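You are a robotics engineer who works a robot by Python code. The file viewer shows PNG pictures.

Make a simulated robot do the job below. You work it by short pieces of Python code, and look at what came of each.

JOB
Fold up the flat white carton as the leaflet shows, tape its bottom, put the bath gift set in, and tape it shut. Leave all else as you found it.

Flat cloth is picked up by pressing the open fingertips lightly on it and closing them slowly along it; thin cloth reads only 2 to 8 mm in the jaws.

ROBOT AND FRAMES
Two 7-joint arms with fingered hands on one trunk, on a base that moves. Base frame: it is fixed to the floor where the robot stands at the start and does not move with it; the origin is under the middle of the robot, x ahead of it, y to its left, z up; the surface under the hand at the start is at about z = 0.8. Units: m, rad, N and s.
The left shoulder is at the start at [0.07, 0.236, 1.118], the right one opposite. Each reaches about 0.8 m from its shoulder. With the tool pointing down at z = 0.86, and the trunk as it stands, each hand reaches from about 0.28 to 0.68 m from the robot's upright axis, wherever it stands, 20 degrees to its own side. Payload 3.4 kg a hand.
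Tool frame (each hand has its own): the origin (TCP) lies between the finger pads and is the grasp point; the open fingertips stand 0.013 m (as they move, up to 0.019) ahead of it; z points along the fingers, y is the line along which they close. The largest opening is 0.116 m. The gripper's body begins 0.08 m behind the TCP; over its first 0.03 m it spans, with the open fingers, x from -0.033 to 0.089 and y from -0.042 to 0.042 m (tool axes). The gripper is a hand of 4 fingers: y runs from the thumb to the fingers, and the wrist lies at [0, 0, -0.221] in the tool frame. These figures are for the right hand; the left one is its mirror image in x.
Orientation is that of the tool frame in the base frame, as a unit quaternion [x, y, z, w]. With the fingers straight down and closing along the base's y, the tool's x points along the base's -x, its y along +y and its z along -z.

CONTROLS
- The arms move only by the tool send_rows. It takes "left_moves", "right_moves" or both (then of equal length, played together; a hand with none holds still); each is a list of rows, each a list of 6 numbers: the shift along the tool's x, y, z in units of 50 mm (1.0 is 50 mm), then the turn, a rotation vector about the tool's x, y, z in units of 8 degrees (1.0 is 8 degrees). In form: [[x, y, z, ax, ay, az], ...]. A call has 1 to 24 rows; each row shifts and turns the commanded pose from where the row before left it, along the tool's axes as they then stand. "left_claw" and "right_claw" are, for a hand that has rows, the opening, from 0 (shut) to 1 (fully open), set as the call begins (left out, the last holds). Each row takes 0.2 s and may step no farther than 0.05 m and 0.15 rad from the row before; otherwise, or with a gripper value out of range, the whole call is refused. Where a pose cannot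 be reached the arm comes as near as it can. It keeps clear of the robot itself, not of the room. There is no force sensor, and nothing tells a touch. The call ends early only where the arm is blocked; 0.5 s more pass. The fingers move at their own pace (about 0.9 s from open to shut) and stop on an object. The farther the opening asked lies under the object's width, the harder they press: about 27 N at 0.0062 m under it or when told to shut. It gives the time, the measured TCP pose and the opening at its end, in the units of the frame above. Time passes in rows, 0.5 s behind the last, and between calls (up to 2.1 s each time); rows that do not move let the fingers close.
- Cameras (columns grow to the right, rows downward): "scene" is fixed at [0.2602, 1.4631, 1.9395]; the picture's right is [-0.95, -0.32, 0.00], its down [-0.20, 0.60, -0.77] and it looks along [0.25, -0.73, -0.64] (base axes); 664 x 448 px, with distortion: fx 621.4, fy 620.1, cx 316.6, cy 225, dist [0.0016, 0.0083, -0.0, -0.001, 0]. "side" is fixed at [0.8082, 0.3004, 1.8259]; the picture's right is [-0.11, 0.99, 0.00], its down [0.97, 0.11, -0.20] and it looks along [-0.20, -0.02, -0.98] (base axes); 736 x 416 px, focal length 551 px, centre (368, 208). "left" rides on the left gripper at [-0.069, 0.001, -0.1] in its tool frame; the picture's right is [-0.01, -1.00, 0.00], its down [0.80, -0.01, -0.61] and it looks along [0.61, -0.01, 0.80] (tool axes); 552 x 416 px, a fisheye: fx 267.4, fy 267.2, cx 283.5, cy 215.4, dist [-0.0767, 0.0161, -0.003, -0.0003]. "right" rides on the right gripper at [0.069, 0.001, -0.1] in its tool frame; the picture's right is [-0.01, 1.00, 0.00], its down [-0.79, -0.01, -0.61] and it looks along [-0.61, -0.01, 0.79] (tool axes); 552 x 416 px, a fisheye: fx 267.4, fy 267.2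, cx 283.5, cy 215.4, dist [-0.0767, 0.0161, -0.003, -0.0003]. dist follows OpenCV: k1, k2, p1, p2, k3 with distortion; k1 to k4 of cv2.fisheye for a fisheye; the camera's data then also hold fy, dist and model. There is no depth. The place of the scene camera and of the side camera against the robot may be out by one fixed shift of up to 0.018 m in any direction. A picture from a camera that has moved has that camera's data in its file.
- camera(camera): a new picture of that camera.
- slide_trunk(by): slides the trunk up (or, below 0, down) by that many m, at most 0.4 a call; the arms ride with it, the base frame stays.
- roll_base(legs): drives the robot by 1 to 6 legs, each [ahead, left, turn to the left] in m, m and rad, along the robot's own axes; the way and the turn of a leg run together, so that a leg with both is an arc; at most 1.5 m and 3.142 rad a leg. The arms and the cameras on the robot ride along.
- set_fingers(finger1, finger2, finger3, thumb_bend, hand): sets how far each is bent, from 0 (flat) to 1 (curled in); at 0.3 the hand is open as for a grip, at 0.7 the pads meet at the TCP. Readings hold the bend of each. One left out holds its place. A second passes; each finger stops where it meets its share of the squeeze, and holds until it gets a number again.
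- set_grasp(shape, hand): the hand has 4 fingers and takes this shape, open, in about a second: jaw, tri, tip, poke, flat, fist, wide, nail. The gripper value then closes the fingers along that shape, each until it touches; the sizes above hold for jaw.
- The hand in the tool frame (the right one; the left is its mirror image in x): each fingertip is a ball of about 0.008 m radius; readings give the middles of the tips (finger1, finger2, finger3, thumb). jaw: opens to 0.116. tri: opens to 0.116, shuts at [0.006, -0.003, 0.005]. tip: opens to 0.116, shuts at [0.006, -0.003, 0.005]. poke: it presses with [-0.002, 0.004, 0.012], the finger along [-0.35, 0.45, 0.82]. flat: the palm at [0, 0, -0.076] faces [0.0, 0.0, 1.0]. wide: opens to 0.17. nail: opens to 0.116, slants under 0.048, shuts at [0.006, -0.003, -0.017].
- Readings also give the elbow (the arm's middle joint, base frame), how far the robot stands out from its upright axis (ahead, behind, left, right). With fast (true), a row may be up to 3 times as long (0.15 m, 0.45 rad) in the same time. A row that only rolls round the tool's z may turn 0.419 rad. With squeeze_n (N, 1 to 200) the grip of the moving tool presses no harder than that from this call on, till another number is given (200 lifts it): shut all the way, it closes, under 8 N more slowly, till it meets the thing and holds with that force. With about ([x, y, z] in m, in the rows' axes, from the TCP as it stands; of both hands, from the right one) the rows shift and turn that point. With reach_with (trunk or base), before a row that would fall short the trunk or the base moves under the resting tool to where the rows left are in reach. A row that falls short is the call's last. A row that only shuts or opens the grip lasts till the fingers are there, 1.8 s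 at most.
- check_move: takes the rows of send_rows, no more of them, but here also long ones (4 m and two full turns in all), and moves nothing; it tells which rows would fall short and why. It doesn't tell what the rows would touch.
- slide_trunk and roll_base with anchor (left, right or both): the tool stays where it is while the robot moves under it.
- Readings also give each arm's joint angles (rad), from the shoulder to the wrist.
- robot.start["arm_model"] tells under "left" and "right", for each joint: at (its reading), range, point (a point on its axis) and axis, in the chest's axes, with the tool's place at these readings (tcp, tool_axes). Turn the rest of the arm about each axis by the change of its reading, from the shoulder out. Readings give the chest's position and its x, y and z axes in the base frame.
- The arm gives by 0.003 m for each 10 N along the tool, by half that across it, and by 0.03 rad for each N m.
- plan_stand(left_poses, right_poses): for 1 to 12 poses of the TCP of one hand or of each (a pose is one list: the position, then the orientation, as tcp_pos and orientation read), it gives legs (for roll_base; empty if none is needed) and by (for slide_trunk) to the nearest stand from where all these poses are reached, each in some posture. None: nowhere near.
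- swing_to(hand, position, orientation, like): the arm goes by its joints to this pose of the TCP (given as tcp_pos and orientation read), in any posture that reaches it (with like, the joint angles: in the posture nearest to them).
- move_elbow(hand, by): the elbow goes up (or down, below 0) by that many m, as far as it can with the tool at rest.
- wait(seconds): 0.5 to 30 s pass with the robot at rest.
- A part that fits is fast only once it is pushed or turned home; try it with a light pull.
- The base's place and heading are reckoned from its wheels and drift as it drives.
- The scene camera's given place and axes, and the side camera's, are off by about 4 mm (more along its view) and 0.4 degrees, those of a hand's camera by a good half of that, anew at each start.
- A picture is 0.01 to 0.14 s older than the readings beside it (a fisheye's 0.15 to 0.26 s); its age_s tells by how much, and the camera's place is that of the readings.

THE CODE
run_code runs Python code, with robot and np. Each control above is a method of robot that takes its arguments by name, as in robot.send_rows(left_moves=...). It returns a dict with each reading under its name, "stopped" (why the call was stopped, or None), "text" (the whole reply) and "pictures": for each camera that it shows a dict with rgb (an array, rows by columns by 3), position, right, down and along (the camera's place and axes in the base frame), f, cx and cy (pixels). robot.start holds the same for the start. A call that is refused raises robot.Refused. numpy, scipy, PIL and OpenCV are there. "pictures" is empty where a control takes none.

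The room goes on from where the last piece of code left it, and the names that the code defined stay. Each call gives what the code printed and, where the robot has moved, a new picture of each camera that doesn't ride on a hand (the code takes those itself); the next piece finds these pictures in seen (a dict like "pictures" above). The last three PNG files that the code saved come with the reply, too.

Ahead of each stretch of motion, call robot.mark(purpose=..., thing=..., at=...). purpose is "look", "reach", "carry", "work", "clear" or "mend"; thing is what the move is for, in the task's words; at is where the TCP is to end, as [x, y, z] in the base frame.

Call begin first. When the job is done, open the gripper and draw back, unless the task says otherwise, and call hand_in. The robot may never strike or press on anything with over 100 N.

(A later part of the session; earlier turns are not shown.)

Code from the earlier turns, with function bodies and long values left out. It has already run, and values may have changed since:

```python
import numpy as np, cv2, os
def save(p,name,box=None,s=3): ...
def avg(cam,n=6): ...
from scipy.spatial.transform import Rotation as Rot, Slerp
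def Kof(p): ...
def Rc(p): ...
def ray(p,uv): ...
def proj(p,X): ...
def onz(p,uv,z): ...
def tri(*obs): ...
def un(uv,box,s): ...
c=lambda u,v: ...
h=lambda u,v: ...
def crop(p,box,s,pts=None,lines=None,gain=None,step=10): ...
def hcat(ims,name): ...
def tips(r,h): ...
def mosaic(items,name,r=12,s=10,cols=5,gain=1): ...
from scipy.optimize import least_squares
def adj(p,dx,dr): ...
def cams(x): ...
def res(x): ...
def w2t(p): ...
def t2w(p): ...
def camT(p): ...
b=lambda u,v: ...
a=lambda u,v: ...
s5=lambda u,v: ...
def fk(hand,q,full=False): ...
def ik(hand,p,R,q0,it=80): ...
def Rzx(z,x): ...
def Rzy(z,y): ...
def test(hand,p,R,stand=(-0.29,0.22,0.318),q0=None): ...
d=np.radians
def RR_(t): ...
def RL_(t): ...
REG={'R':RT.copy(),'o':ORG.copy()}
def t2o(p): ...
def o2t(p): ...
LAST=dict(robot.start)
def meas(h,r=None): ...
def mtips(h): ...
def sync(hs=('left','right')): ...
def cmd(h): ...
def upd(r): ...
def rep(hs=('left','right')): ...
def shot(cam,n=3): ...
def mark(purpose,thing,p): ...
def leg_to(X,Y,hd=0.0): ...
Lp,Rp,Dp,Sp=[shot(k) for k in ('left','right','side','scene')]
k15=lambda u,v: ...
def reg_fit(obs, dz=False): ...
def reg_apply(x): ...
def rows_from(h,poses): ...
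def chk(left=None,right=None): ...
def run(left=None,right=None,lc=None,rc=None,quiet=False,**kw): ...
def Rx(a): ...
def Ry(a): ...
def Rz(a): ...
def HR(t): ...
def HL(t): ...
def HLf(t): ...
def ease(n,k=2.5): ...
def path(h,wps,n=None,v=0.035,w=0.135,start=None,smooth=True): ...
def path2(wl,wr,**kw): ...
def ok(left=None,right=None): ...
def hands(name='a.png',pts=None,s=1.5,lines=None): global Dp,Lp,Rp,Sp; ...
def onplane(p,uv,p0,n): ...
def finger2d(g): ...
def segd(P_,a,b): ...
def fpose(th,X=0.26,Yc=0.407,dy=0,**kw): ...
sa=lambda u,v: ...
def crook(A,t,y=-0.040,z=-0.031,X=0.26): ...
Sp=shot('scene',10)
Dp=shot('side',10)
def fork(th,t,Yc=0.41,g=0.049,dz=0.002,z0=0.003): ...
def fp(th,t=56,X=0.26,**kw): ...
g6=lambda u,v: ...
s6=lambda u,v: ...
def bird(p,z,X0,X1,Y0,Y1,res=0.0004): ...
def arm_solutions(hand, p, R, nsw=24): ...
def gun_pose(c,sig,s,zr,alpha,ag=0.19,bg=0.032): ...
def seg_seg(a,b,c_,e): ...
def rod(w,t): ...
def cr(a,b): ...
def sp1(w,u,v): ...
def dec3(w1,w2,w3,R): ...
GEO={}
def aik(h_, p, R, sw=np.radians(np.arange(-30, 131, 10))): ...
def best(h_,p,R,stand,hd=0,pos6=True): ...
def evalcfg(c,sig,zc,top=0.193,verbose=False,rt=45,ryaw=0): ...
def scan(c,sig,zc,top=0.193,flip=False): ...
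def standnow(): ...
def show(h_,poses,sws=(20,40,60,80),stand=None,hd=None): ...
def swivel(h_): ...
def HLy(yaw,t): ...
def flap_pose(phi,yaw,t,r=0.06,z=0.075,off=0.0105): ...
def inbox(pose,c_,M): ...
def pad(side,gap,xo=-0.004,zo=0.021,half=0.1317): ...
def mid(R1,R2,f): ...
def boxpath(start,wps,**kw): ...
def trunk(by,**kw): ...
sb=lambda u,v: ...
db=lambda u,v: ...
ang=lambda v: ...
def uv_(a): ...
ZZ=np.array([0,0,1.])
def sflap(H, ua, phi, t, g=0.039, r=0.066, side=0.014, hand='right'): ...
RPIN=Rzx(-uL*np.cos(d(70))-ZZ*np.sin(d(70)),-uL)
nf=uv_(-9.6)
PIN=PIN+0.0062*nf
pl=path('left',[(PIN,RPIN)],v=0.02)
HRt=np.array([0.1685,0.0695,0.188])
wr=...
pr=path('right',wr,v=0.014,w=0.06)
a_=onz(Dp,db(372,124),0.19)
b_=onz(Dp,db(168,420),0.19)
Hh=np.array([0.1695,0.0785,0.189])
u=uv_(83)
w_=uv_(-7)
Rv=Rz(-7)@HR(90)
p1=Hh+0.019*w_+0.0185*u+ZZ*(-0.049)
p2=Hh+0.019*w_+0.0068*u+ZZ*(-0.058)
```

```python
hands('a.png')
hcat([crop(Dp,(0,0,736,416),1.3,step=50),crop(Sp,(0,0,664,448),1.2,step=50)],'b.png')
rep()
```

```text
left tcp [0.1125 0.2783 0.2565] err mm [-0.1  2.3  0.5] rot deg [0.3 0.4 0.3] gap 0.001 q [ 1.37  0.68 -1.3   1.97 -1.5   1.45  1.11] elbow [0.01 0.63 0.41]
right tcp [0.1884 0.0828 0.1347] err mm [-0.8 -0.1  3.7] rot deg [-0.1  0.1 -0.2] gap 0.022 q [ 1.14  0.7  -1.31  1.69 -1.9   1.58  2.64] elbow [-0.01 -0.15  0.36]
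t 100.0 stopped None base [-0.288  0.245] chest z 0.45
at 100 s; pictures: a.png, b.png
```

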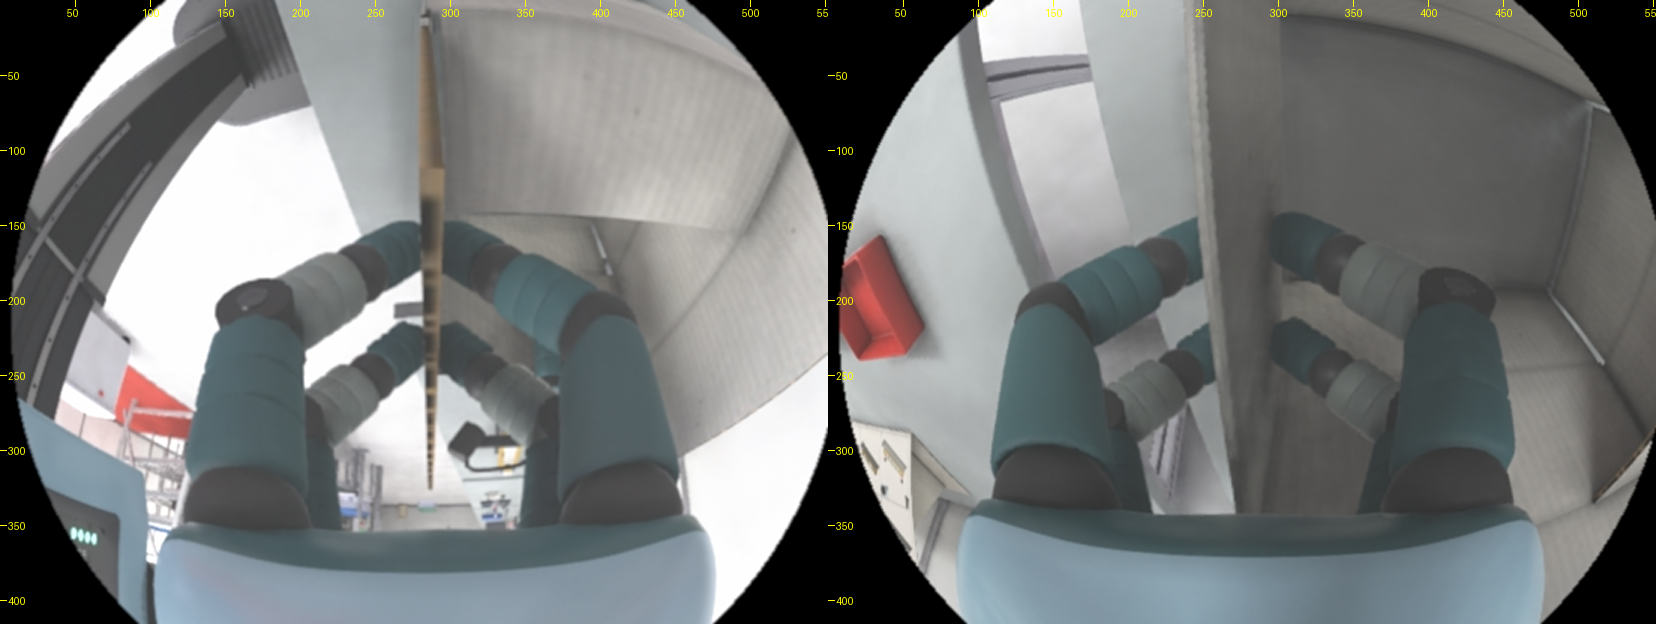

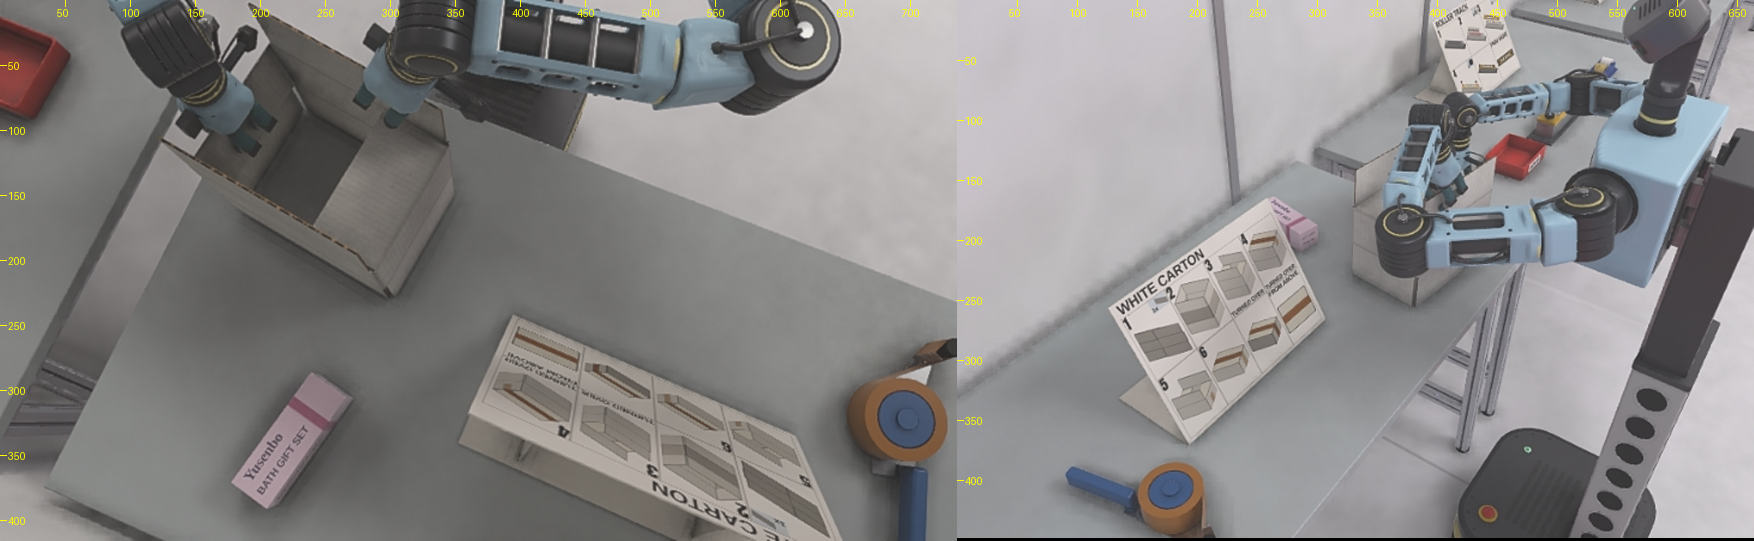

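```python
print({h:np.round(GEO[h]['rg'],2).tolist() for h in GEO})
C0=np.array([0.192,0.208,0]); M0=Rz(82.5)
relL=(M0.T@(cmd('left')[0]-C0),M0.T@cmd('left')[1]); relR=(M0.T@(cmd('right')[0]-C0),M0.T@cmd('right')[1])
print(relL,relR)
for sg,c in ((82.5,(0.192,0.208,0)),(60,(0.19,0.19,0.01)),(45,(0.19,0.17,0.01)),(27,(0.19,0.16,0))):
    print(sg); show('left',[inbox(relL,c,Rz(sg))],(40,60,80)); show('right',[inbox(relR,c,Rz(sg))],(40,60,80))
print(swivel('left'),swivel('right'))
print('red bin',[onz(Dp,uv,0.05) for uv in ((52,38),(20,90),(10,5))])
for sig in (15,20,25,30,35,40):
  for c in ((0.45,-0.09),(0.47,-0.09),(0.47,-0.05),(0.47,-0.13),(0.5,-0.09)):
    print(sig,c,[np.round(evalcfg(c,sig,zc),2) for zc in (0.38,0.45)])
```

```text
{'left': [[-1.15, 2.97], [-0.4, 2.57], [-2.57, 2.57], [0.03, 2.51], [-2.86, 2.86], [-2.01, 2.01], [-3.0, 3.0]], 'right': [[-1.15, 2.97], [-0.4, 2.57], [-2.57, 2.57], [0.03, 2.51], [-2.86, 2.86], [-2.01, 2.01], [-3.0, 3.0]]}
(array([0.057 , 0.0876, 0.256 ]), array([[-0.9391,  0.0366, -0.3418],
       [ 0.0344,  0.9993,  0.0125],
       [ 0.342 , -0.    , -0.9397]])) (array([-0.1244, -0.0135,  0.131 ]), array([[-0.0087,  1.    ,  0.    ],
       [ 1.    ,  0.0087,  0.    ],
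       [ 0.    ,  0.    , -1.    ]]))
82.5
[0.113 0.276 0.256] 40:(2.0|1.2 -2.0 -2.1) 40:(2.0|-1.9 2.0 1.0) 60:(2.0|1.4 -1.7 -2.1) 60:(2.0|-1.7 1.7 1.1) 80:(2.0|1.7 -1.4 -2.0) 80:(2.0|-1.5 1.4 1.1)
[0.189 0.083 0.131] 40:(1.7|0.7 -1.9 -0.8) 40:(1.7|-2.4 1.9 2.4) 60:(1.7|1.0 -1.8 -0.6) 60:(1.7|-2.1 1.8 2.5) 80:(1.7|1.3 -1.5 -0.5) 80:(1.7|-1.9 1.5 2.6)
60
[0.143 0.283 0.266] 60:(1.7|1.5 -1.8 -2.6) 60:(1.7|-1.6 1.8 0.6) 80:(1.7|1.8 -1.5 -2.6) 80:(1.7|-1.4 1.5 0.6)
[0.14  0.076 0.141] 60:(1.9|1.0 -1.8 -0.1) 80:(1.9|1.3 -1.6 0.0)
45
[0.168 0.272 0.266] 60:(1.4|1.5 -1.9 -2.9) 60:(1.4|-1.6 1.9 0.2) 80:(1.4|1.8 -1.6 -2.9) 80:(1.4|-1.3 1.6 0.2)
[0.112 0.072 0.141] 60:(2.0|1.0 -1.8 0.2) 60:(2.0|-2.1 1.8 -2.9) 80:(2.0|1.3 -1.6 0.3) 80:(2.0|-1.9 1.6 -2.8)
27
[0.201 0.264 0.256] 60:(1.1|1.5 -1.9 2.9) 60:(1.1|-1.7 1.9 -0.2) 80:(1.1|1.8 -1.8 2.9) 80:(1.1|-1.4 1.8 -0.2)
[0.085 0.091 0.131] 60:(2.1|1.0 -1.8 0.6) 60:(2.1|-2.1 1.8 -2.5) 80:(2.1|1.2 -1.5 0.7) 80:(2.1|-1.9 1.5 -2.4)
77.97081632491621 76.01711355666549
red bin [array([ 0.1481, -0.2486,  0.05  ]), array([ 0.2639, -0.2527,  0.05  ]), array([ 0.1178, -0.3571,  0.05  ])]
15 (0.45, -0.09) [array([-1.  ,  0.19,  0.81,  0.09]), array([-1.  ,  0.19,  0.86,  0.09])]
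15 (0.47, -0.09) [array([-1.  ,  0.21,  0.79,  0.09]), array([-1.  ,  0.21,  0.87,  0.09])]
15 (0.47, -0.05) [array([-1.  ,  0.21,  0.85,  0.09]), array([-1.  ,  0.21,  0.93,  0.09])]
15 (0.47, -0.13) [array([-1.  ,  0.21,  0.73,  0.09]), array([-1.  ,  0.21,  0.8 ,  0.09])]
15 (0.5, -0.09) [array([-1.  ,  0.24,  0.76,  0.09]), array([-1.  ,  0.24,  0.81,  0.09])]
20 (0.45, -0.09) [array([-1.  ,  0.18,  0.75,  0.09]), array([0.07, 0.18, 0.83, 0.09])]
20 (0.47, -0.09) [array([-1.  ,  0.2 ,  0.74,  0.09]), array([-1.  ,  0.2 ,  0.79,  0.09])]
20 (0.47, -0.05) [array([-1.  ,  0.2 ,  0.77,  0.09]), array([-1.  ,  0.2 ,  0.85,  0.09])]
20 (0.47, -0.13) [array([-1.  ,  0.2 ,  0.73,  0.09]), array([-1.  ,  0.2 ,  0.75,  0.09])]
20 (0.5, -0.09) [array([-1.  ,  0.23,  0.73,  0.09]), array([-1.  ,  0.23,  0.77,  0.09])]
25 (0.45, -0.09) [array([-1.  ,  0.17,  0.74,  0.09]), array([0.08, 0.17, 0.75, 0.09])]
25 (0.47, -0.09) [array([-1.  ,  0.19,  0.71,  0.09]), array([0.13, 0.19, 0.76, 0.09])]
25 (0.47, -0.05) [array([-1.  ,  0.19,  0.77,  0.09]), array([0.03, 0.19, 0.77, 0.09])]
25 (0.47, -0.13) [array([-1.  ,  0.19,  0.65,  0.08]), array([0.11, 0.19, 0.73, 0.08])]
25 (0.5, -0.09) [array([-1.  ,  0.22,  0.64,  0.08]), array([-1.  ,  0.22,  0.71,  0.08])]
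30 (0.45, -0.09) [array([-1.  ,  0.16,  0.68,  0.08]), array([0.01, 0.16, 0.75, 0.08])]
30 (0.47, -0.09) [array([-1.  ,  0.18,  0.63,  0.08]), array([0.05, 0.18, 0.71, 0.08])]
30 (0.47, -0.05) [array([-1.  ,  0.18,  0.69,  0.08]), array([0.04, 0.18, 0.76, 0.08])]
30 (0.47, -0.13) [array([-1.  ,  0.18,  0.57,  0.07]), array([-1.  ,  0.18,  0.65,  0.07])]
30 (0.5, -0.09) [array([-1.  ,  0.21,  0.58,  0.06]), array([0.11, 0.21, 0.63, 0.06])]
35 (0.45, -0.09) [array([-1.  ,  0.15,  0.6 ,  0.08]), array([-1.  ,  0.15,  0.68,  0.08])]
35 (0.47, -0.09) [array([-1.  ,  0.17,  0.56,  0.06]), array([-1.  ,  0.17,  0.63,  0.06])]
35 (0.47, -0.05) [array([-1.  ,  0.17,  0.6 ,  0.08]), array([0.01, 0.17, 0.68, 0.08])]
35 (0.47, -0.13) [array([-1.  ,  0.17,  0.54,  0.04]), array([-1.  ,  0.17,  0.57,  0.04])]
35 (0.5, -0.09) [array([-1.  ,  0.2 ,  0.52,  0.03]), array([-1.  ,  0.2 ,  0.59,  0.03])]
40 (0.45, -0.09) [array([-1.  ,  0.15,  0.56,  0.05]), array([0.02, 0.15, 0.6 , 0.05])]
40 (0.47, -0.09) [array([-1.  ,  0.17,  0.53,  0.03]), array([-1.  ,  0.17,  0.58,  0.03])]
40 (0.47, -0.05) [array([-1.  ,  0.17,  0.57,  0.05]), array([-1.  ,  0.17,  0.59,  0.05])]
40 (0.47, -0.13) [array([-1.  ,  0.17,  0.48,  0.01]), array([0.01, 0.17, 0.55, 0.01])]
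40 (0.5, -0.09) [array([-1.  ,  0.2 ,  0.43,  0.  ]), array([-1. ,  0.2,  0.5,  0. ])]
at 100 s; pictures: none, as the robot has not moved
```

```python
def gun2(c,sig,s,zr,alpha,tau=0,ag=0.19,bg=0.032,up=False):
    p,R,rol,a_,b_=gun_pose(c,sig,s,zr,alpha,ag,bg)
    # tau>0: wrist toward the roller
    R=R@Ry(tau)
    if up: R=R@Rz(180)
    return p,R
top=0.193
seq=[(-0.143,top-0.05,96),(-0.143,top+0.012,92),(-0.05,top+0.012,85),(0.05,top+0.012,65),(0.13,top+0.012,43),(0.143,top-0.05,43)]
for tau in (0,20):
  print('tau',tau, gun2((0.47,-0.09),25,0,0.2,90,tau)[1][:,2])
  show('left',[gun2((0.47,-0.09),25,s,z,al,tau) for s,z,al in seq],(0,20,40,60,80),np.array([0,0,0.45]),0)
```

```text
tau 0 [ 0.4226 -0.9063  0.    ]
[ 0.294 -0.172  0.329] 0:(2.4|0.2 -0.6 -1.9) 20:(2.4|-0.0 -0.6 -1.3) 40:(2.4|-0.3 -0.7 -0.8) 40:(2.4|2.8 0.7 2.3) 60:(2.4|-0.5 -0.8 -0.4) 60:(2.4|2.7 0.8 2.8) 80:(2.4|-0.5 -0.9 -0.0)
[ 0.305 -0.167  0.394] 0:(2.4|0.2 -0.9 -1.8) 20:(2.4|0.1 -0.8 -1.4) 40:(2.4|0.0 -0.8 -0.9) 60:(2.4|-0.1 -0.8 -0.5) 80:(2.4|-0.2 -0.9 -0.1)
[ 0.411 -0.118  0.397] 0:(2.3|0.7 -1.0 -1.9) 0:(2.3|-2.4 1.0 1.2) 20:(2.3|0.7 -0.8 -1.6) 20:(2.3|-2.4 0.8 1.5) 40:(2.3|0.6 -0.6 -1.3) 40:(2.3|-2.5 0.6 1.9) 60:(2.3|0.3 -0.5 -0.7) 60:(2.3|-2.8 0.5 2.4) 80:(2.3|-0.1 -0.4 -0.0)
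[ 0.562 -0.047  0.391] 0:(1.8|1.1 -1.1 -1.9) 0:(1.8|-2.0 1.1 1.2) 20:(1.8|1.3 -0.8 -1.8) 20:(1.8|-1.8 0.8 1.3) 40:(1.8|1.5 -0.6 -1.8) 40:(1.8|-1.6 0.6 1.4) 60:(1.8|1.8 -0.3 -1.8) 60:(1.8|-1.4 0.3 1.3) 80:(1.8|2.7 -0.1 -2.5) 80:(1.8|-0.4 0.1 0.6)
[0.694 0.014 0.358] 0:(0.9|1.4 -1.1 -2.0) 0:(0.9|-1.7 1.1 1.1) 20:(0.9|1.8 -1.0 -2.0) 20:(0.9|-1.4 1.0 1.1) 40:(0.9|2.1 -0.8 -2.1) 40:(0.9|-1.0 0.8 1.0) 60:(0.9|2.5 -0.7 -2.2) 60:(0.9|-0.6 0.7 0.9) 80:(0.9|-0.1 0.7 0.7)
[0.706 0.02  0.296] 0:(0.6|1.6 -1.1 -2.3) 0:(0.6|-1.6 1.1 0.8) 20:(0.6|1.9 -1.0 -2.3) 20:(0.6|-1.2 1.0 0.8) 40:(0.6|2.3 -0.9 -2.4) 40:(0.6|-0.9 0.9 0.8) 60:(0.6|2.7 -0.9 -2.5) 60:(0.6|-0.5 0.9 0.7) 80:(0.6|-0.0 0.8 0.5)
tau 20 [ 0.3971 -0.8517  0.342 ]
[ 0.294 -0.172  0.329] 0:(2.1|-1.5 0.2 -0.1) 20:(2.1|-1.7 -0.1 0.3) 20:(2.1|1.4 0.1 -2.9) 40:(2.1|-1.5 -0.4 0.3) 40:(2.1|1.7 0.4 -2.9) 60:(2.1|-1.4 -0.7 0.3) 60:(2.1|1.8 0.7 -2.8) 80:(2.1|-1.2 -1.0 0.4) 80:(2.1|1.9 1.0 -2.7)
[ 0.305 -0.167  0.394] 0:(2.3|0.7 -0.3 -2.2) 0:(2.3|-2.4 0.3 0.9) 20:(2.3|-0.3 -0.2 -1.0) 20:(2.3|2.8 0.2 2.2) 40:(2.3|-0.9 -0.4 -0.2) 40:(2.3|2.2 0.4 3.0) 60:(2.3|-1.0 -0.7 0.1) 60:(2.3|2.1 0.7 -3.0) 80:(2.3|-1.0 -0.9 0.4) 80:(2.3|2.1 0.9 -2.8)
[ 0.411 -0.118  0.397] 0:(2.1|1.2 -0.5 -2.5) 0:(2.1|-1.9 0.5 0.7) 20:(2.1|1.1 -0.2 -2.2) 20:(2.1|-2.0 0.2 1.0) 40:(2.1|-0.6 -0.1 -0.3) 40:(2.1|2.6 0.1 2.9) 60:(2.1|-1.2 -0.3 0.6) 60:(2.1|1.9 0.3 -2.6) 80:(2.1|-1.2 -0.6 0.8) 80:(2.1|1.9 0.6 -2.3)
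[ 0.562 -0.047  0.391] 0:(1.8|1.4 -0.7 -2.3) 0:(1.8|-1.7 0.7 0.9) 20:(1.8|1.7 -0.4 -2.3) 20:(1.8|-1.5 0.4 0.9) 40:(1.8|2.2 -0.2 -2.6) 40:(1.8|-0.9 0.2 0.6) 60:(1.8|-2.2 -0.2 2.1) 60:(1.8|0.9 0.2 -1.1) 80:(1.8|-1.7 -0.4 1.8) 80:(1.8|1.5 0.4 -1.4)
[0.694 0.014 0.358] 0:(1.2|1.6 -0.7 -2.2) 0:(1.2|-1.5 0.7 1.0) 20:(1.2|2.0 -0.6 -2.2) 20:(1.2|-1.2 0.6 0.9) 40:(1.2|2.5 -0.4 -2.5) 40:(1.2|-0.6 0.4 0.7) 60:(1.2|0.1 0.4 0.2) 80:(1.2|-2.4 -0.4 2.9) 80:(1.2|0.8 0.4 -0.2)
[0.706 0.02  0.296] 0:(0.9|1.9 -0.8 -2.5) 0:(0.9|-1.3 0.8 0.7) 20:(0.9|2.3 -0.7 -2.6) 20:(0.9|-0.9 0.7 0.6) 40:(0.9|2.7 -0.6 -2.8) 40:(0.9|-0.4 0.6 0.4) 60:(0.9|0.1 0.6 0.1) 80:(0.9|-2.5 -0.6 3.0) 80:(0.9|0.7 0.6 -0.1)
at 100 s; pictures: none, as the robot has not moved
```

```python
HRt=np.array([0.1695,0.0785,0.189]); u83=uv_(83); far_=uv_(-7); R0=cmd('right')[1]
P=lambda du,z: np.r_[(HRt+0.0135*far_+du*u83)[:2],z]
RW=Rz(25)@HR(75)
pr=path('right',[(P(0.012,0.145),R0),(P(0.018,0.175),R0),(P(0.016,0.215),R0),(P(-0.03,0.29),R0),(np.array([0.14,-0.01,0.335]),mid(R0,RW,0.3)),(np.array([0.10,-0.02,0.35]),RW)],v=0.025)
pr=[cmd('right')]+pr
print(len(pr),ok(None,pr))
mark('clear','carton: right short flap',pr[-1][0])
r=run(None,pr,rc=0.5)
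hands('a.png')
```

```text
17 True
right tcp [ 0.0989 -0.0201  0.3506] err mm [-1.1 -0.1  0.6] rot deg [-0.1  0.   0. ] gap 0.0576 q [ 1.45  1.22 -1.07  1.97 -1.2   1.85  1.96] elbow [-0.1  -0.24  0.45]
t 104.6 stopped None base [-0.288  0.245] chest z 0.456
at 105 s; pictures: scene, side, a.png
```

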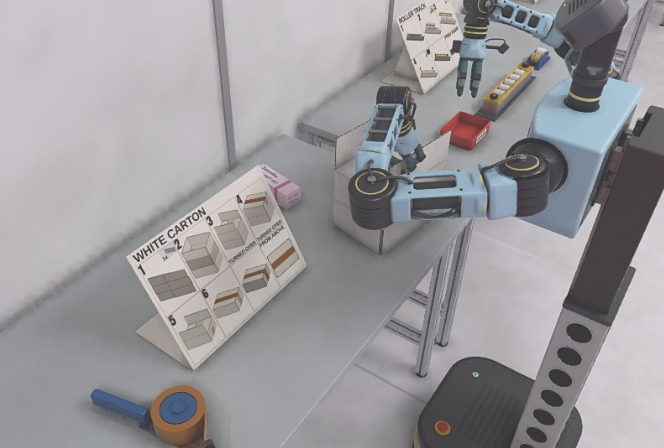

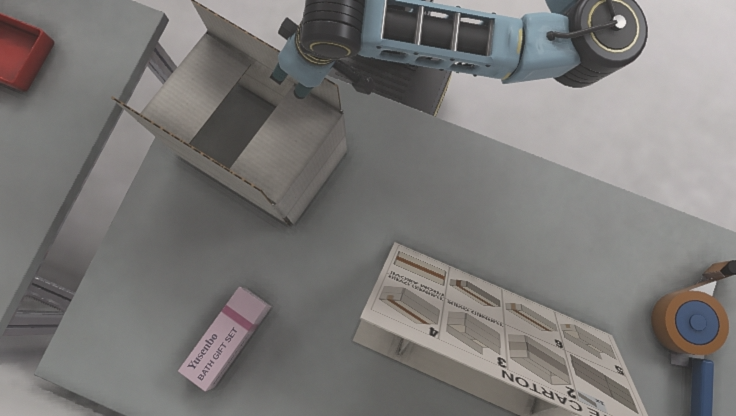

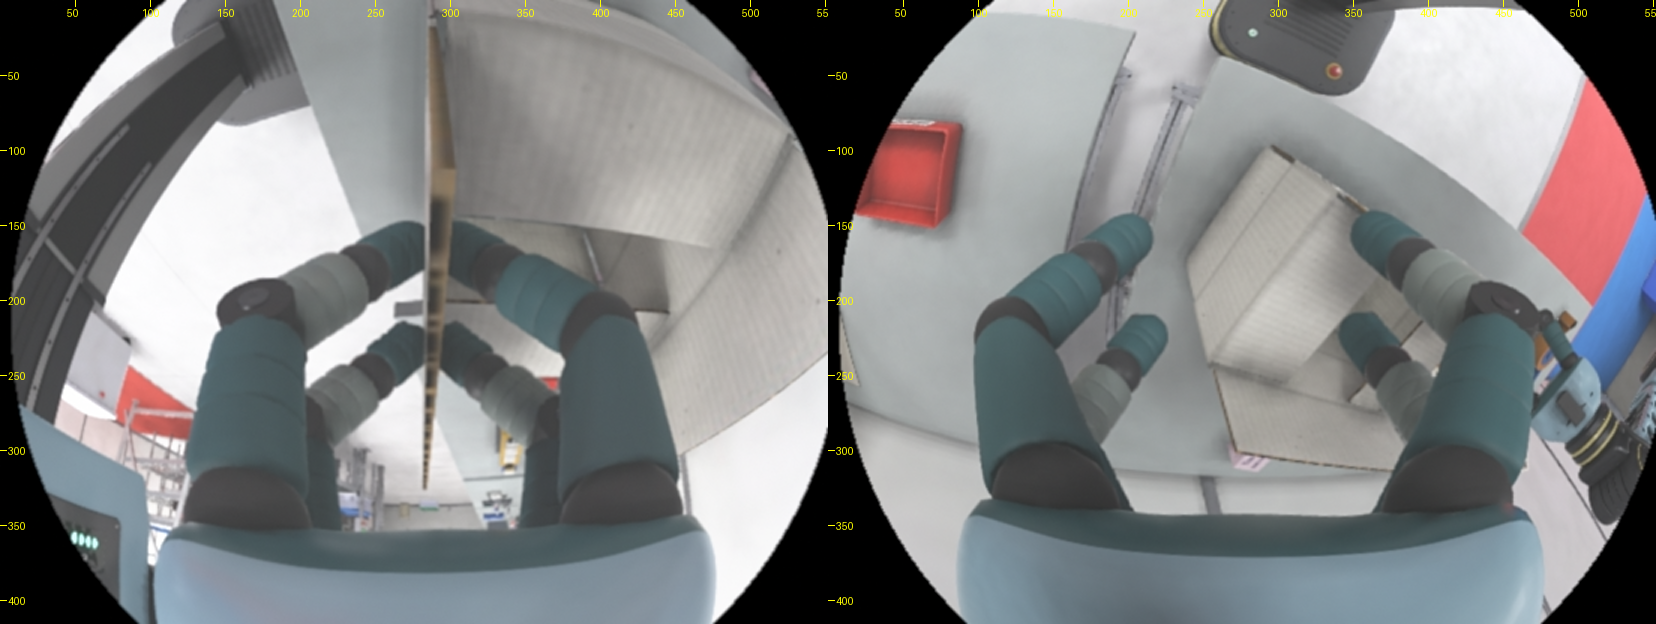

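```python
wps=[(C0+f*(np.array([0.19,0.17,0])-C0),Rz(82.5+f*(25-82.5))) for f in (0.25,0.5,0.75,1)]
bp=boxpath((C0,M0),wps,w=0.075)
pl=[inbox(relL,c,M) for c,M in bp]
print(len(pl),ok(pl,None))
mark('carry','carton',pl[-1][0])
r=run(pl,None)
hands('a.png')
```

```text
16 True
left tcp [0.2042 0.2729 0.2569] err mm [-0.4 -0.6  0.9] rot deg [0.1 0.2 0.1] gap 0.0006 q [ 1.47  0.22 -1.35  1.09 -1.41  1.8  -0.26] elbow [0.05 0.51 0.43]
t 108.4 stopped None base [-0.288  0.245] chest z 0.456
at 108 s; pictures: scene, side, a.png
```

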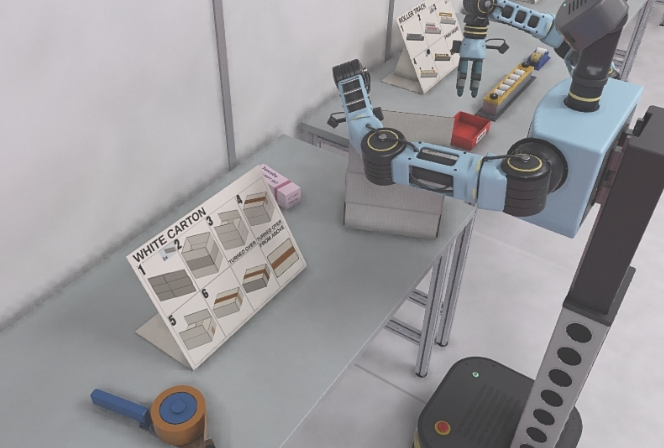

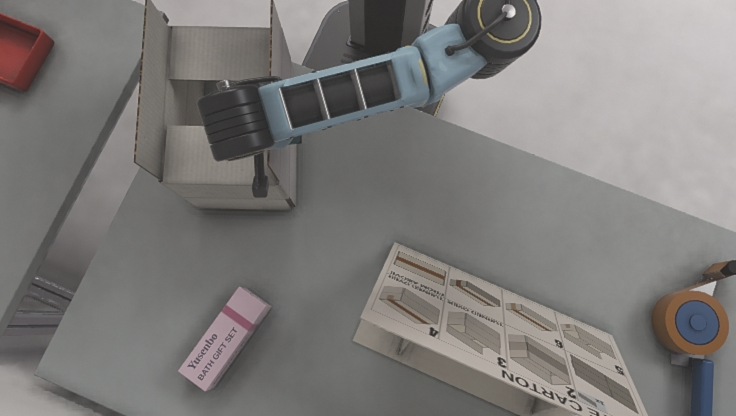

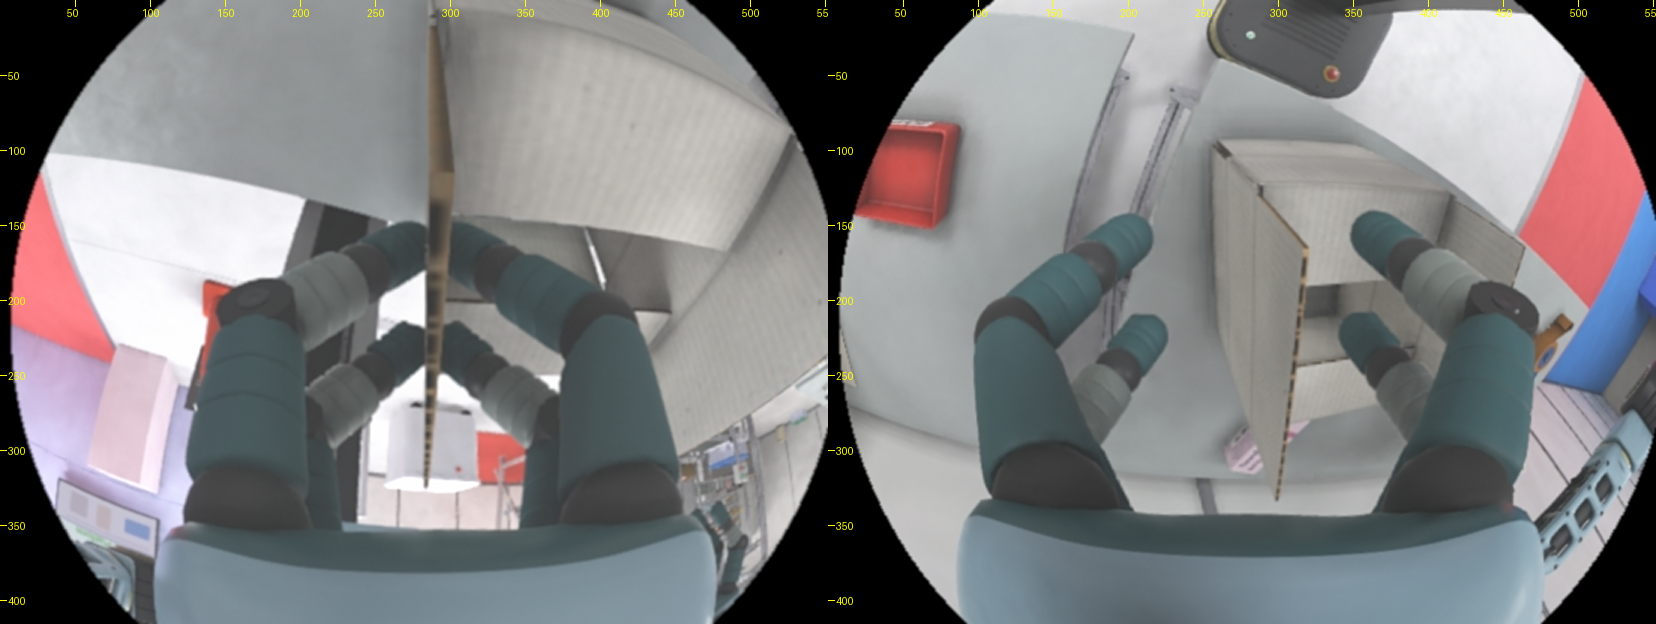

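```python
def boxlines(c,sg,z0=0.09,z1=0.191,L=0.1317,Wd=0.0915,flaps=None,ftop=0.092):
    M=Rz(sg); c=np.array([c[0],c[1],0]); P=lambda a,b,z:c+M@np.array([a,b,z]); ls=[]
    cs=[(-L,-Wd),(L,-Wd),(L,Wd),(-L,Wd)]
    for i in range(4):
        a,b=cs[i],cs[(i+1)%4]
        ls+=[(P(*a,z0),P(*b,z0)),(P(*a,z1),P(*b,z1)),(P(*a,z0),P(*a,z1))]
    if flaps is not None:
        for s_,ph in zip((1,-1),flaps):
            y=s_*(Wd-0.0015-ftop*np.sin(d(ph))); z=z1+ftop*np.cos(d(ph))
            ls+=[(P(-L+0.003,y,z),P(L-0.003,y,z)),(P(-L+0.003,y,z),P(-L+0.003,s_*Wd,z1)),(P(L-0.003,y,z),P(L-0.003,s_*Wd,z1))]
    return ls
ls=boxlines((0.19,0.17),25,flaps=(0,0))
hcat([crop(Rp,(230,70,500,350),3.2,lines=ls,step=20),crop(Dp,(110,0,330,230),3.8,lines=ls,step=20)],'a.png')
crop(Sp,(310,90,490,250),5,lines=ls,step=20).save('b.png')
```

```text
at 108 s; pictures: a.png, b.png
```

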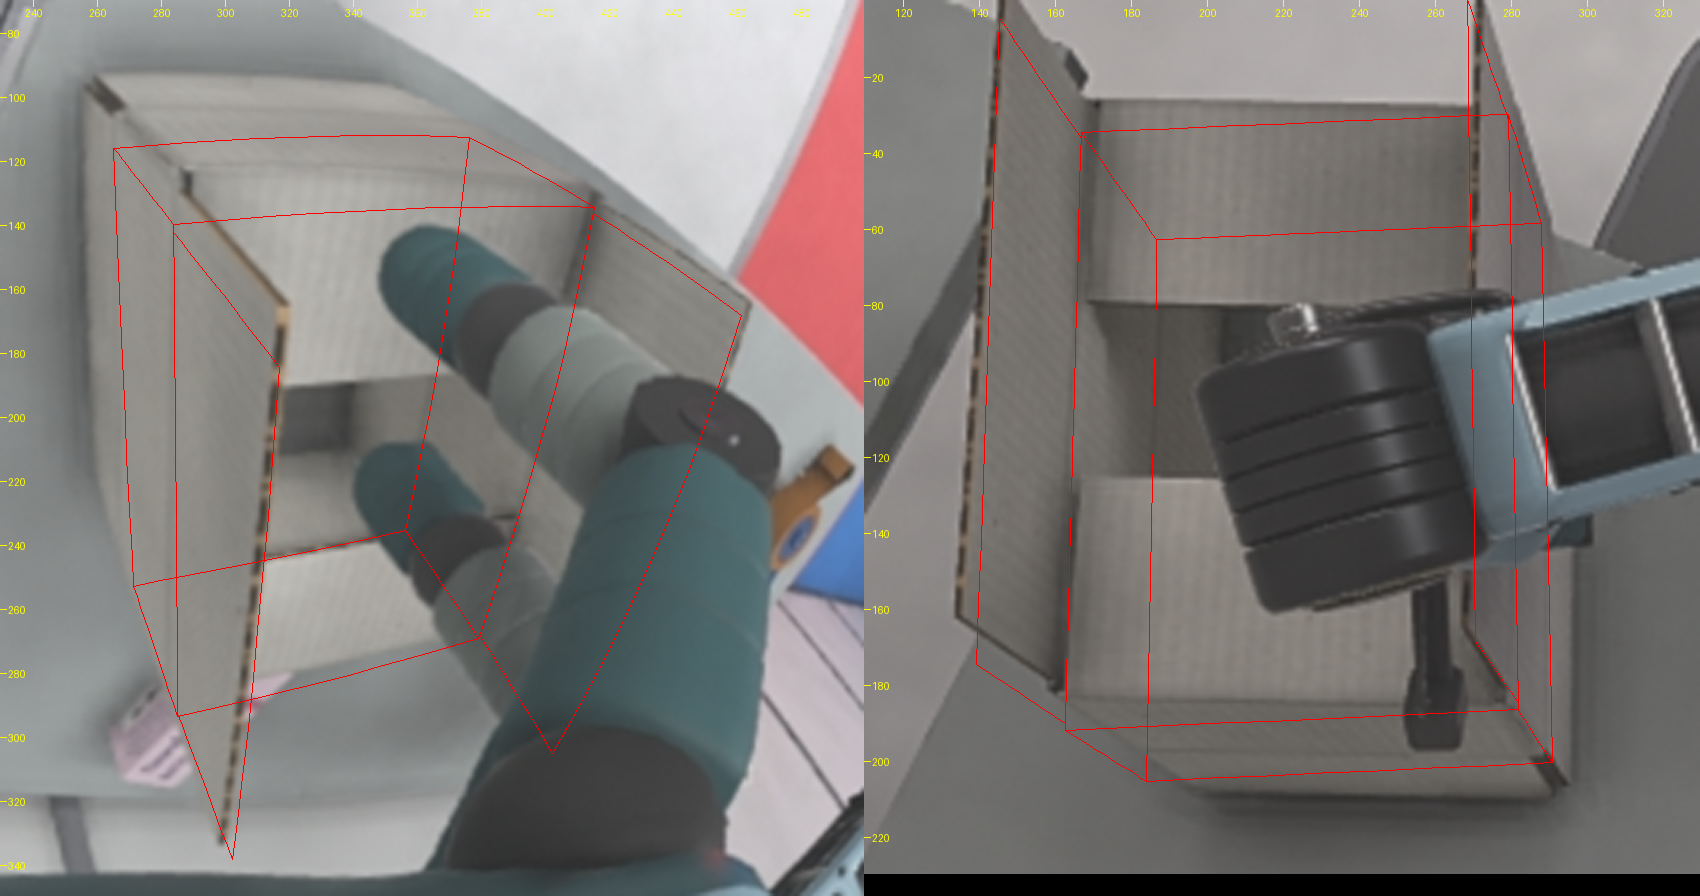

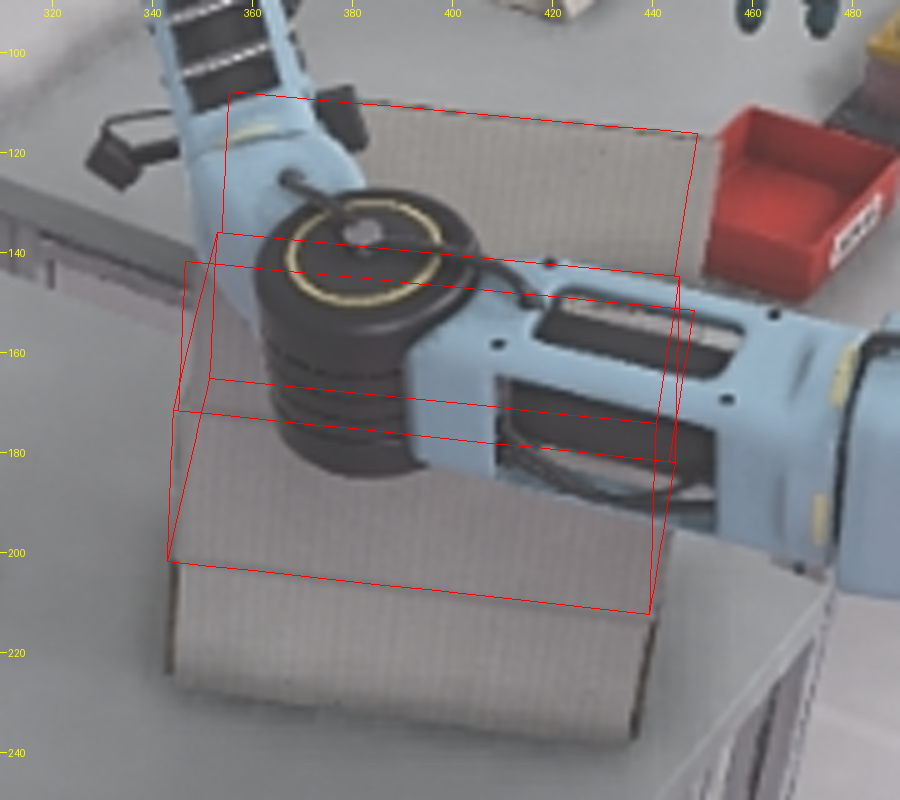

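```python
def bpt(x,a,b,z,ph=None,r=0.0):
    # x: cx,cy,sigma,skew ; a,b in +-1 (along, across); long flap point at r from hinge with angle ph
    u=uv_(x[2]); n=uv_(x[2]+90); e=uv_(x[2]+90-x[3])
    p=np.array([x[0],x[1],z])+a*u+b*e
    if ph is not None: p=p-np.sign(b)*n*r*np.sin(d(ph))+ZZ*r*np.cos(d(ph))
    return p
U1=lambda u,v:un((u,v),(230,70,500,350),3.2); U2=lambda u,v:un((u-864,v),(110,0,330,230),3.8)
obs=[(Rp,U1(283,306),-1,-1,1),(Rp,U1(220,843),1,-1,1),(Rp,U1(751,303),-1,1,1),(Rp,U1(187,192),-1,-1,0),(Rp,U1(600,203),-1,1,0),
     (Dp,U2(957,617),1,-1,1),(Dp,U2(1056,685),1,-1,0),(Dp,U2(1465,625),1,1,1),(Dp,U2(1512,700),1,1,0)]
def f(x):
    o=[]
    for p,uv,a,b,t in obs:
        X=bpt(x,a*0.128,b*0.09,0.192,x[4] if b>0 else x[5],0.09*t)
        if p is Dp: X=X+[x[6],x[7],0]
        o.append(proj(p,X)[0]-uv)
    return np.r_[np.concatenate(o),x[6:]*200]
s=least_squares(f,[0.19,0.17,25,3,0,0,0,0]); print(s.x,np.round(s.fun,1))
```

```text
[ 0.1801  0.1656 23.511   2.1353 -0.5589 -2.1623  0.0012 -0.0004] [-0.3  0.1  0.1  0.7 -0.8  0.   0.9 -1.1 -0.2  0.6  0.6  1.4  1.  -0.4  0.5  1.2 -2.2 -2.5  0.2 -0.1]
at 108 s; pictures: none, as the robot has not moved
```

```python
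AM=robot.start['arm_model']; print(AM['left'].keys() if isinstance(AM['left'],dict) else type(AM['left'])); print(GEO['left'].keys())
print(str(AM['left'])[:1500])
print({k:v for k,v in LAST.items() if 'chest' in k or 'stand' in k})
```

```text
dict_keys(['at', 'range', 'point', 'axis', 'slides', 'tcp', 'tool_axes'])
dict_keys(['ax', 'S', 'W', 'E', 'Rt', 'wt', 'at', 'rg', 'q4', 'dist'])
{'at': [1.64585, 0.92956, -1.18997, 1.51966, -1.54689, 2.01149, -0.96674], 'range': [[-1.15192, 2.96706], [-0.40143, 2.56563], [-2.56563, 2.56563], [0.03491, 2.51327], [-2.86234, 2.86234], [-2.00713, 2.00713], [-3.00197, 3.00197]], 'point': [[0.0665, 0.1687, 0.0004], [0.0665, 0.2356, 0.0004], [0.1154, 0.3014, 0.0043], [0.25, 0.4388, 0.0256], [0.3381, 0.4127, 0.0681], [0.4913, 0.3066, 0.1569], [0.4916, 0.3067, 0.1019]], 'axis': [[0.0, -1.0, -0.0004], [-0.0781, -0.0004, 0.9969], [-0.5964, -0.8013, -0.0471], [0.3695, -0.222, -0.9023], [-0.7421, 0.5139, -0.4304], [0.5679, 0.8231, 0.0035], [-0.0054, -0.0005, 1.0]], 'slides': [False, False, False, False, False, False, False], 'tcp': [0.4925, 0.3068, -0.0645], 'tool_axes': [[-1.0, -0.0002, -0.0054], [-0.0002, 1.0, 0.0005], [0.0054, 0.0005, -1.0]]}
{'stands out': [0.625, 0.263, 0.341, 0.557], 'chest position': [0.0652, 0.242, 1.2561], 'chest axes': [[0.9574, -0.2887, -0.0026], [0.2887, 0.9574, 0.001], [0.0022, -0.0017, 1.0]]}
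at 108 s; pictures: none, as the robot has not moved
```

```python
def fk(h,q,stand=None,hd=None):
    if stand is None: stand,hd=standnow()
    m=AM[h]; Rr=np.eye(3); t=np.zeros(3); pts=[]
    for i in range(7):
        ax=np.array(m['axis'][i]); ax/=np.linalg.norm(ax); pt=np.array(m['point'][i]); pts.append(Rr@pt+t)
        Ri=Rot.from_rotvec(ax*(q[i]-m['at'][i])).as_matrix()
        t=t+Rr@(pt-Ri@pt); Rr=Rr@Ri
    M=Rz(hd); return stand+M@(Rr@np.array(m['tcp'])+t),M@Rr@np.array(m['tool_axes']).T,[stand+M@p for p in pts]
p,R,_=fk('left',LAST['left_joint angles']); print(p,meas('left')[0]); print(np.round(R-meas('left')[1],3))
def swingprev(h,q0,q1,n=9,stand=None,hd=None):
    a=fk(h,q0,stand,hd)[0]; b=fk(h,q1,stand,hd)[0]
    for f in np.linspace(0,1,n):
        p,R,pts=fk(h,np.array(q0)*(1-f)+np.array(q1)*f,stand,hd); v=b-a; tt=np.clip((p-a)@v/(v@v),0,1)
        print(np.round(p,3),'dev %.3f'%np.linalg.norm(p-a-tt*v),'z',np.round(R[:,2],2),'wrist',np.round(pts[5],2),'elbow',np.round(pts[3],2))
RG=Rz(13)@HL(90); stG=np.array([-0.27,0.72,0.456])
for z in (0.15,0.028):
  for s in aik('left',np.array([0.268,1.074,z])-stG,RG,np.radians([40,60,80])): print(z,round(s[0]),np.round(s[1],2))
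st,hd=standnow(); pu=cmd('left')[0]+[-0.02,0.01,0.075]
q0=[s[1] for s in aik('left',Rz(-hd)@(pu-st),Rz(-hd)@cmd('left')[1],np.radians([78])) if s[1][5]>0][0]; print(np.round(q0,2))
qg=[s[1] for s in aik('left',np.array([0.268,1.074,0.15])-stG,RG,np.radians([60])) if s[1][5]<0][0]
for q1 in (np.r_[qg[:4],0.3,-0.2,-0.5],np.r_[qg[:4],0.8,-0.6,-0.5]):
    print(np.round(q1,2)); swingprev('left',q0,q1)
```

```text
[0.2026 0.2719 0.2615] [0.2042 0.2729 0.2569]
[[-0.003  0.002  0.005]
 [ 0.002  0.001 -0.001]
 [-0.004 -0.004 -0.002]]
0.15 40 [ 0.73  0.6  -0.38  1.31  0.72 -1.87 -1.19]
0.15 40 [ 0.73  0.6  -0.38  1.31 -2.42  1.87  1.95]
0.15 60 [ 0.89  0.78 -0.74  1.31  1.04 -1.72 -1.06]
0.15 60 [ 0.89  0.78 -0.74  1.31 -2.1   1.72  2.08]
0.15 80 [ 1.16  0.91 -1.22  1.31  1.33 -1.53 -0.98]
0.15 80 [ 1.16  0.91 -1.22  1.31 -1.81  1.53  2.16]
0.028 40 [ 0.64  0.5  -0.41  1.05  0.63 -1.56 -1.28]
0.028 40 [ 0.64  0.5  -0.41  1.05 -2.51  1.56  1.86]
0.028 60 [ 0.76  0.65 -0.78  1.05  0.93 -1.44 -1.16]
0.028 60 [ 0.76  0.65 -0.78  1.05 -2.21  1.44  1.98]
0.028 80 [ 0.96  0.75 -1.2   1.05  1.22 -1.3  -1.08]
0.028 80 [ 0.96  0.75 -1.2   1.05 -1.92  1.3   2.06]
[ 1.58  0.29 -1.31  1.2  -1.3   1.9  -0.16]
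[ 0.89  0.78 -0.74  1.31  0.3  -0.2  -0.5 ]
[0.185 0.283 0.331] dev 0.000 z [-0.32 -0.13 -0.94] wrist [0.25 0.31 0.54] elbow [0.05 0.53 0.47]
[0.189 0.232 0.344] dev 0.053 z [-0.35 -0.51 -0.79] wrist [0.27 0.35 0.52] elbow [0.05 0.54 0.45]
[0.21  0.201 0.382] dev 0.100 z [-0.29 -0.81 -0.52] wrist [0.27 0.38 0.5 ] elbow [0.04 0.56 0.43]
[0.252 0.199 0.429] dev 0.146 z [-0.12 -0.97 -0.2 ] wrist [0.28 0.41 0.47] elbow [0.03 0.58 0.41]
[0.31  0.232 0.469] dev 0.181 z [ 0.13 -0.99  0.08] wrist [0.28 0.45 0.45] elbow [0.02 0.59 0.39]
[0.372 0.295 0.487] dev 0.186 z [ 0.42 -0.87  0.26] wrist [0.28 0.49 0.43] elbow [0.01 0.61 0.37]
[0.427 0.379 0.475] dev 0.155 z [ 0.7  -0.65  0.31] wrist [0.27 0.52 0.41] elbow [-0.01  0.63  0.36]
[0.462 0.472 0.434] dev 0.090 z [ 0.9  -0.39  0.21] wrist [0.26 0.56 0.39] elbow [-0.03  0.64  0.35]
[0.471 0.559 0.371] dev 0.000 z [ 0.99 -0.15 -0.  ] wrist [0.25 0.59 0.37] elbow [-0.05  0.66  0.34]
[ 0.89  0.78 -0.74  1.31  0.8  -0.6  -0.5 ]
[0.185 0.283 0.331] dev 0.000 z [-0.32 -0.13 -0.94] wrist [0.25 0.31 0.54] elbow [0.05 0.53 0.47]
[0.186 0.219 0.355] dev 0.069 z [-0.36 -0.57 -0.74] wrist [0.27 0.35 0.52] elbow [0.05 0.54 0.45]
[0.214 0.184 0.412] dev 0.132 z [-0.27 -0.88 -0.38] wrist [0.27 0.38 0.5 ] elbow [0.04 0.56 0.43]
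[0.27  0.194 0.474] dev 0.189 z [-0.04 -1.    0.  ] wrist [0.28 0.41 0.47] elbow [0.03 0.58 0.41]
[0.345 0.248 0.512] dev 0.237 z [ 0.29 -0.92  0.28] wrist [0.28 0.45 0.45] elbow [0.02 0.59 0.39]
[0.418 0.333 0.506] dev 0.242 z [ 0.63 -0.69  0.35] wrist [0.28 0.49 0.43] elbow [0.01 0.61 0.37]
[0.467 0.428 0.455] dev 0.195 z [ 0.88 -0.43  0.21] wrist [0.27 0.52 0.41] elbow [-0.01  0.63  0.36]
[0.479 0.511 0.371] dev 0.107 z [ 0.97 -0.22 -0.08] wrist [0.26 0.56 0.39] elbow [-0.03  0.64  0.35]
[0.45  0.565 0.278] dev 0.000 z [ 0.9  -0.13 -0.42] wrist [0.25 0.59 0.37] elbow [-0.05  0.66  0.34]
at 108 s; pictures: none, as the robot has not moved
```

```python
q1=np.array([1.15,0.72,-0.85,1.5,0.45,-0.45,-0.6]); swingprev('left',q0,q1)
pT,RT,_=fk('left',q1)
def swing(h,p,R,like=None):
    kw=dict(like=[float(v) for v in like]) if like is not None else {}
    r=upd(robot.swing_to(hand=h,position=[float(v) for v in t2o(p)],orientation=[float(v) for v in Rot.from_matrix(REG['R']@R).as_quat()],**kw)); sync((h,)); rep((h,)); return r
pl=[cmd('left')]*1+path('left',[(cmd('left')[0]+[-0.002,0,0.03],cmd('left')[1]),(pu,cmd('left')[1])],v=0.025)
print(len(pl),ok(pl))
```

```text
[0.185 0.283 0.331] dev 0.000 z [-0.32 -0.13 -0.94] wrist [0.25 0.31 0.54] elbow [0.05 0.53 0.47]
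[0.184 0.22  0.357] dev 0.069 z [-0.33 -0.52 -0.79] wrist [0.26 0.34 0.53] elbow [0.05 0.54 0.45]
[0.197 0.178 0.413] dev 0.135 z [-0.28 -0.82 -0.5 ] wrist [0.26 0.36 0.52] elbow [0.04 0.56 0.44]
[0.229 0.166 0.482] dev 0.188 z [-0.14 -0.98 -0.16] wrist [0.26 0.38 0.52] elbow [0.04 0.57 0.43]
[0.278 0.189 0.544] dev 0.214 z [ 0.09 -0.98  0.15] wrist [0.26 0.41 0.51] elbow [0.03 0.59 0.42]
[0.335 0.24  0.582] dev 0.202 z [ 0.36 -0.86  0.35] wrist [0.26 0.43 0.5 ] elbow [0.02 0.6  0.41]
[0.391 0.307 0.587] dev 0.156 z [ 0.63 -0.67  0.4 ] wrist [0.25 0.46 0.5 ] elbow [0.01 0.61 0.4 ]
[0.433 0.377 0.557] dev 0.084 z [ 0.84 -0.46  0.28] wrist [0.25 0.48 0.49] elbow [0.   0.63 0.39]
[0.451 0.438 0.501] dev 0.000 z [ 0.96 -0.29  0.05] wrist [0.24 0.5  0.49] elbow [-0.01  0.64  0.38]
7 True
at 108 s; pictures: scene, side
```

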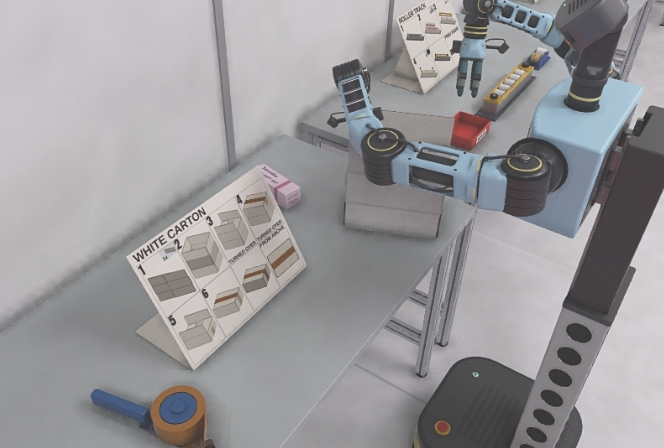

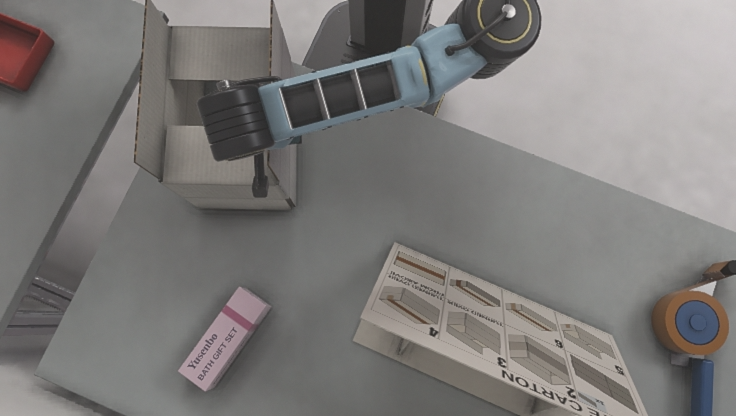

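```python
q1=np.array([1.05,0.72,-0.8,1.38,0.1,-0.38,-0.5]); swingprev('left',q0,q1)
pT,RT,_=fk('left',q1)
mark('clear','carton',pu)
r=run(pl,None,lc=0.42,squeeze_n=200)
mark('reach','tape dispenser',pT)
try:
    r=swing('left',pT,RT,q1)
except robot.Refused as e: print('refused',e)
```

```text
[0.185 0.283 0.331] dev 0.000 z [-0.32 -0.13 -0.94] wrist [0.25 0.31 0.54] elbow [0.05 0.53 0.47]
[0.193 0.227 0.348] dev 0.060 z [-0.31 -0.51 -0.81] wrist [0.26 0.34 0.53] elbow [0.05 0.54 0.45]
[0.216 0.189 0.391] dev 0.116 z [-0.23 -0.8  -0.55] wrist [0.27 0.37 0.51] elbow [0.04 0.56 0.44]
[0.255 0.181 0.446] dev 0.167 z [-0.07 -0.97 -0.25] wrist [0.27 0.39 0.5 ] elbow [0.04 0.57 0.42]
[0.308 0.205 0.497] dev 0.197 z [ 0.16 -0.99  0.04] wrist [0.27 0.42 0.49] elbow [0.03 0.59 0.41]
[0.367 0.26  0.53 ] dev 0.195 z [ 0.43 -0.87  0.25] wrist [0.27 0.45 0.48] elbow [0.02 0.6  0.39]
[0.421 0.337 0.535] dev 0.158 z [ 0.69 -0.65  0.33] wrist [0.27 0.48 0.46] elbow [0.01 0.61 0.38]
[0.46  0.425 0.511] dev 0.090 z [ 0.89 -0.38  0.26] wrist [0.26 0.51 0.45] elbow [-0.01  0.63  0.37]
[0.477 0.511 0.46 ] dev 0.000 z [ 0.99 -0.12  0.08] wrist [0.26 0.54 0.44] elbow [-0.02  0.64  0.37]
left tcp [0.185  0.2834 0.332 ] err mm [ 0.3 -0.1  1. ] rot deg [-0.1  0.2  0.1] gap 0.0489 q [ 1.64  0.3  -1.4   1.21 -1.22  1.85 -0.17] elbow [0.05 0.53 0.48]
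t 111.1 stopped None base [-0.288  0.245] chest z 0.454
left tcp [0.4762 0.5107 0.4589] err mm [0. 0. 0.] rot deg [0. 0. 0.] gap 0.049 q [ 1.6   0.87 -1.64  1.4  -0.29 -0.42  0.44] elbow [-0.02  0.67  0.46]
t 114.5 stopped None base [-0.288  0.245] chest z 0.456
at 115 s; pictures: scene, side
```

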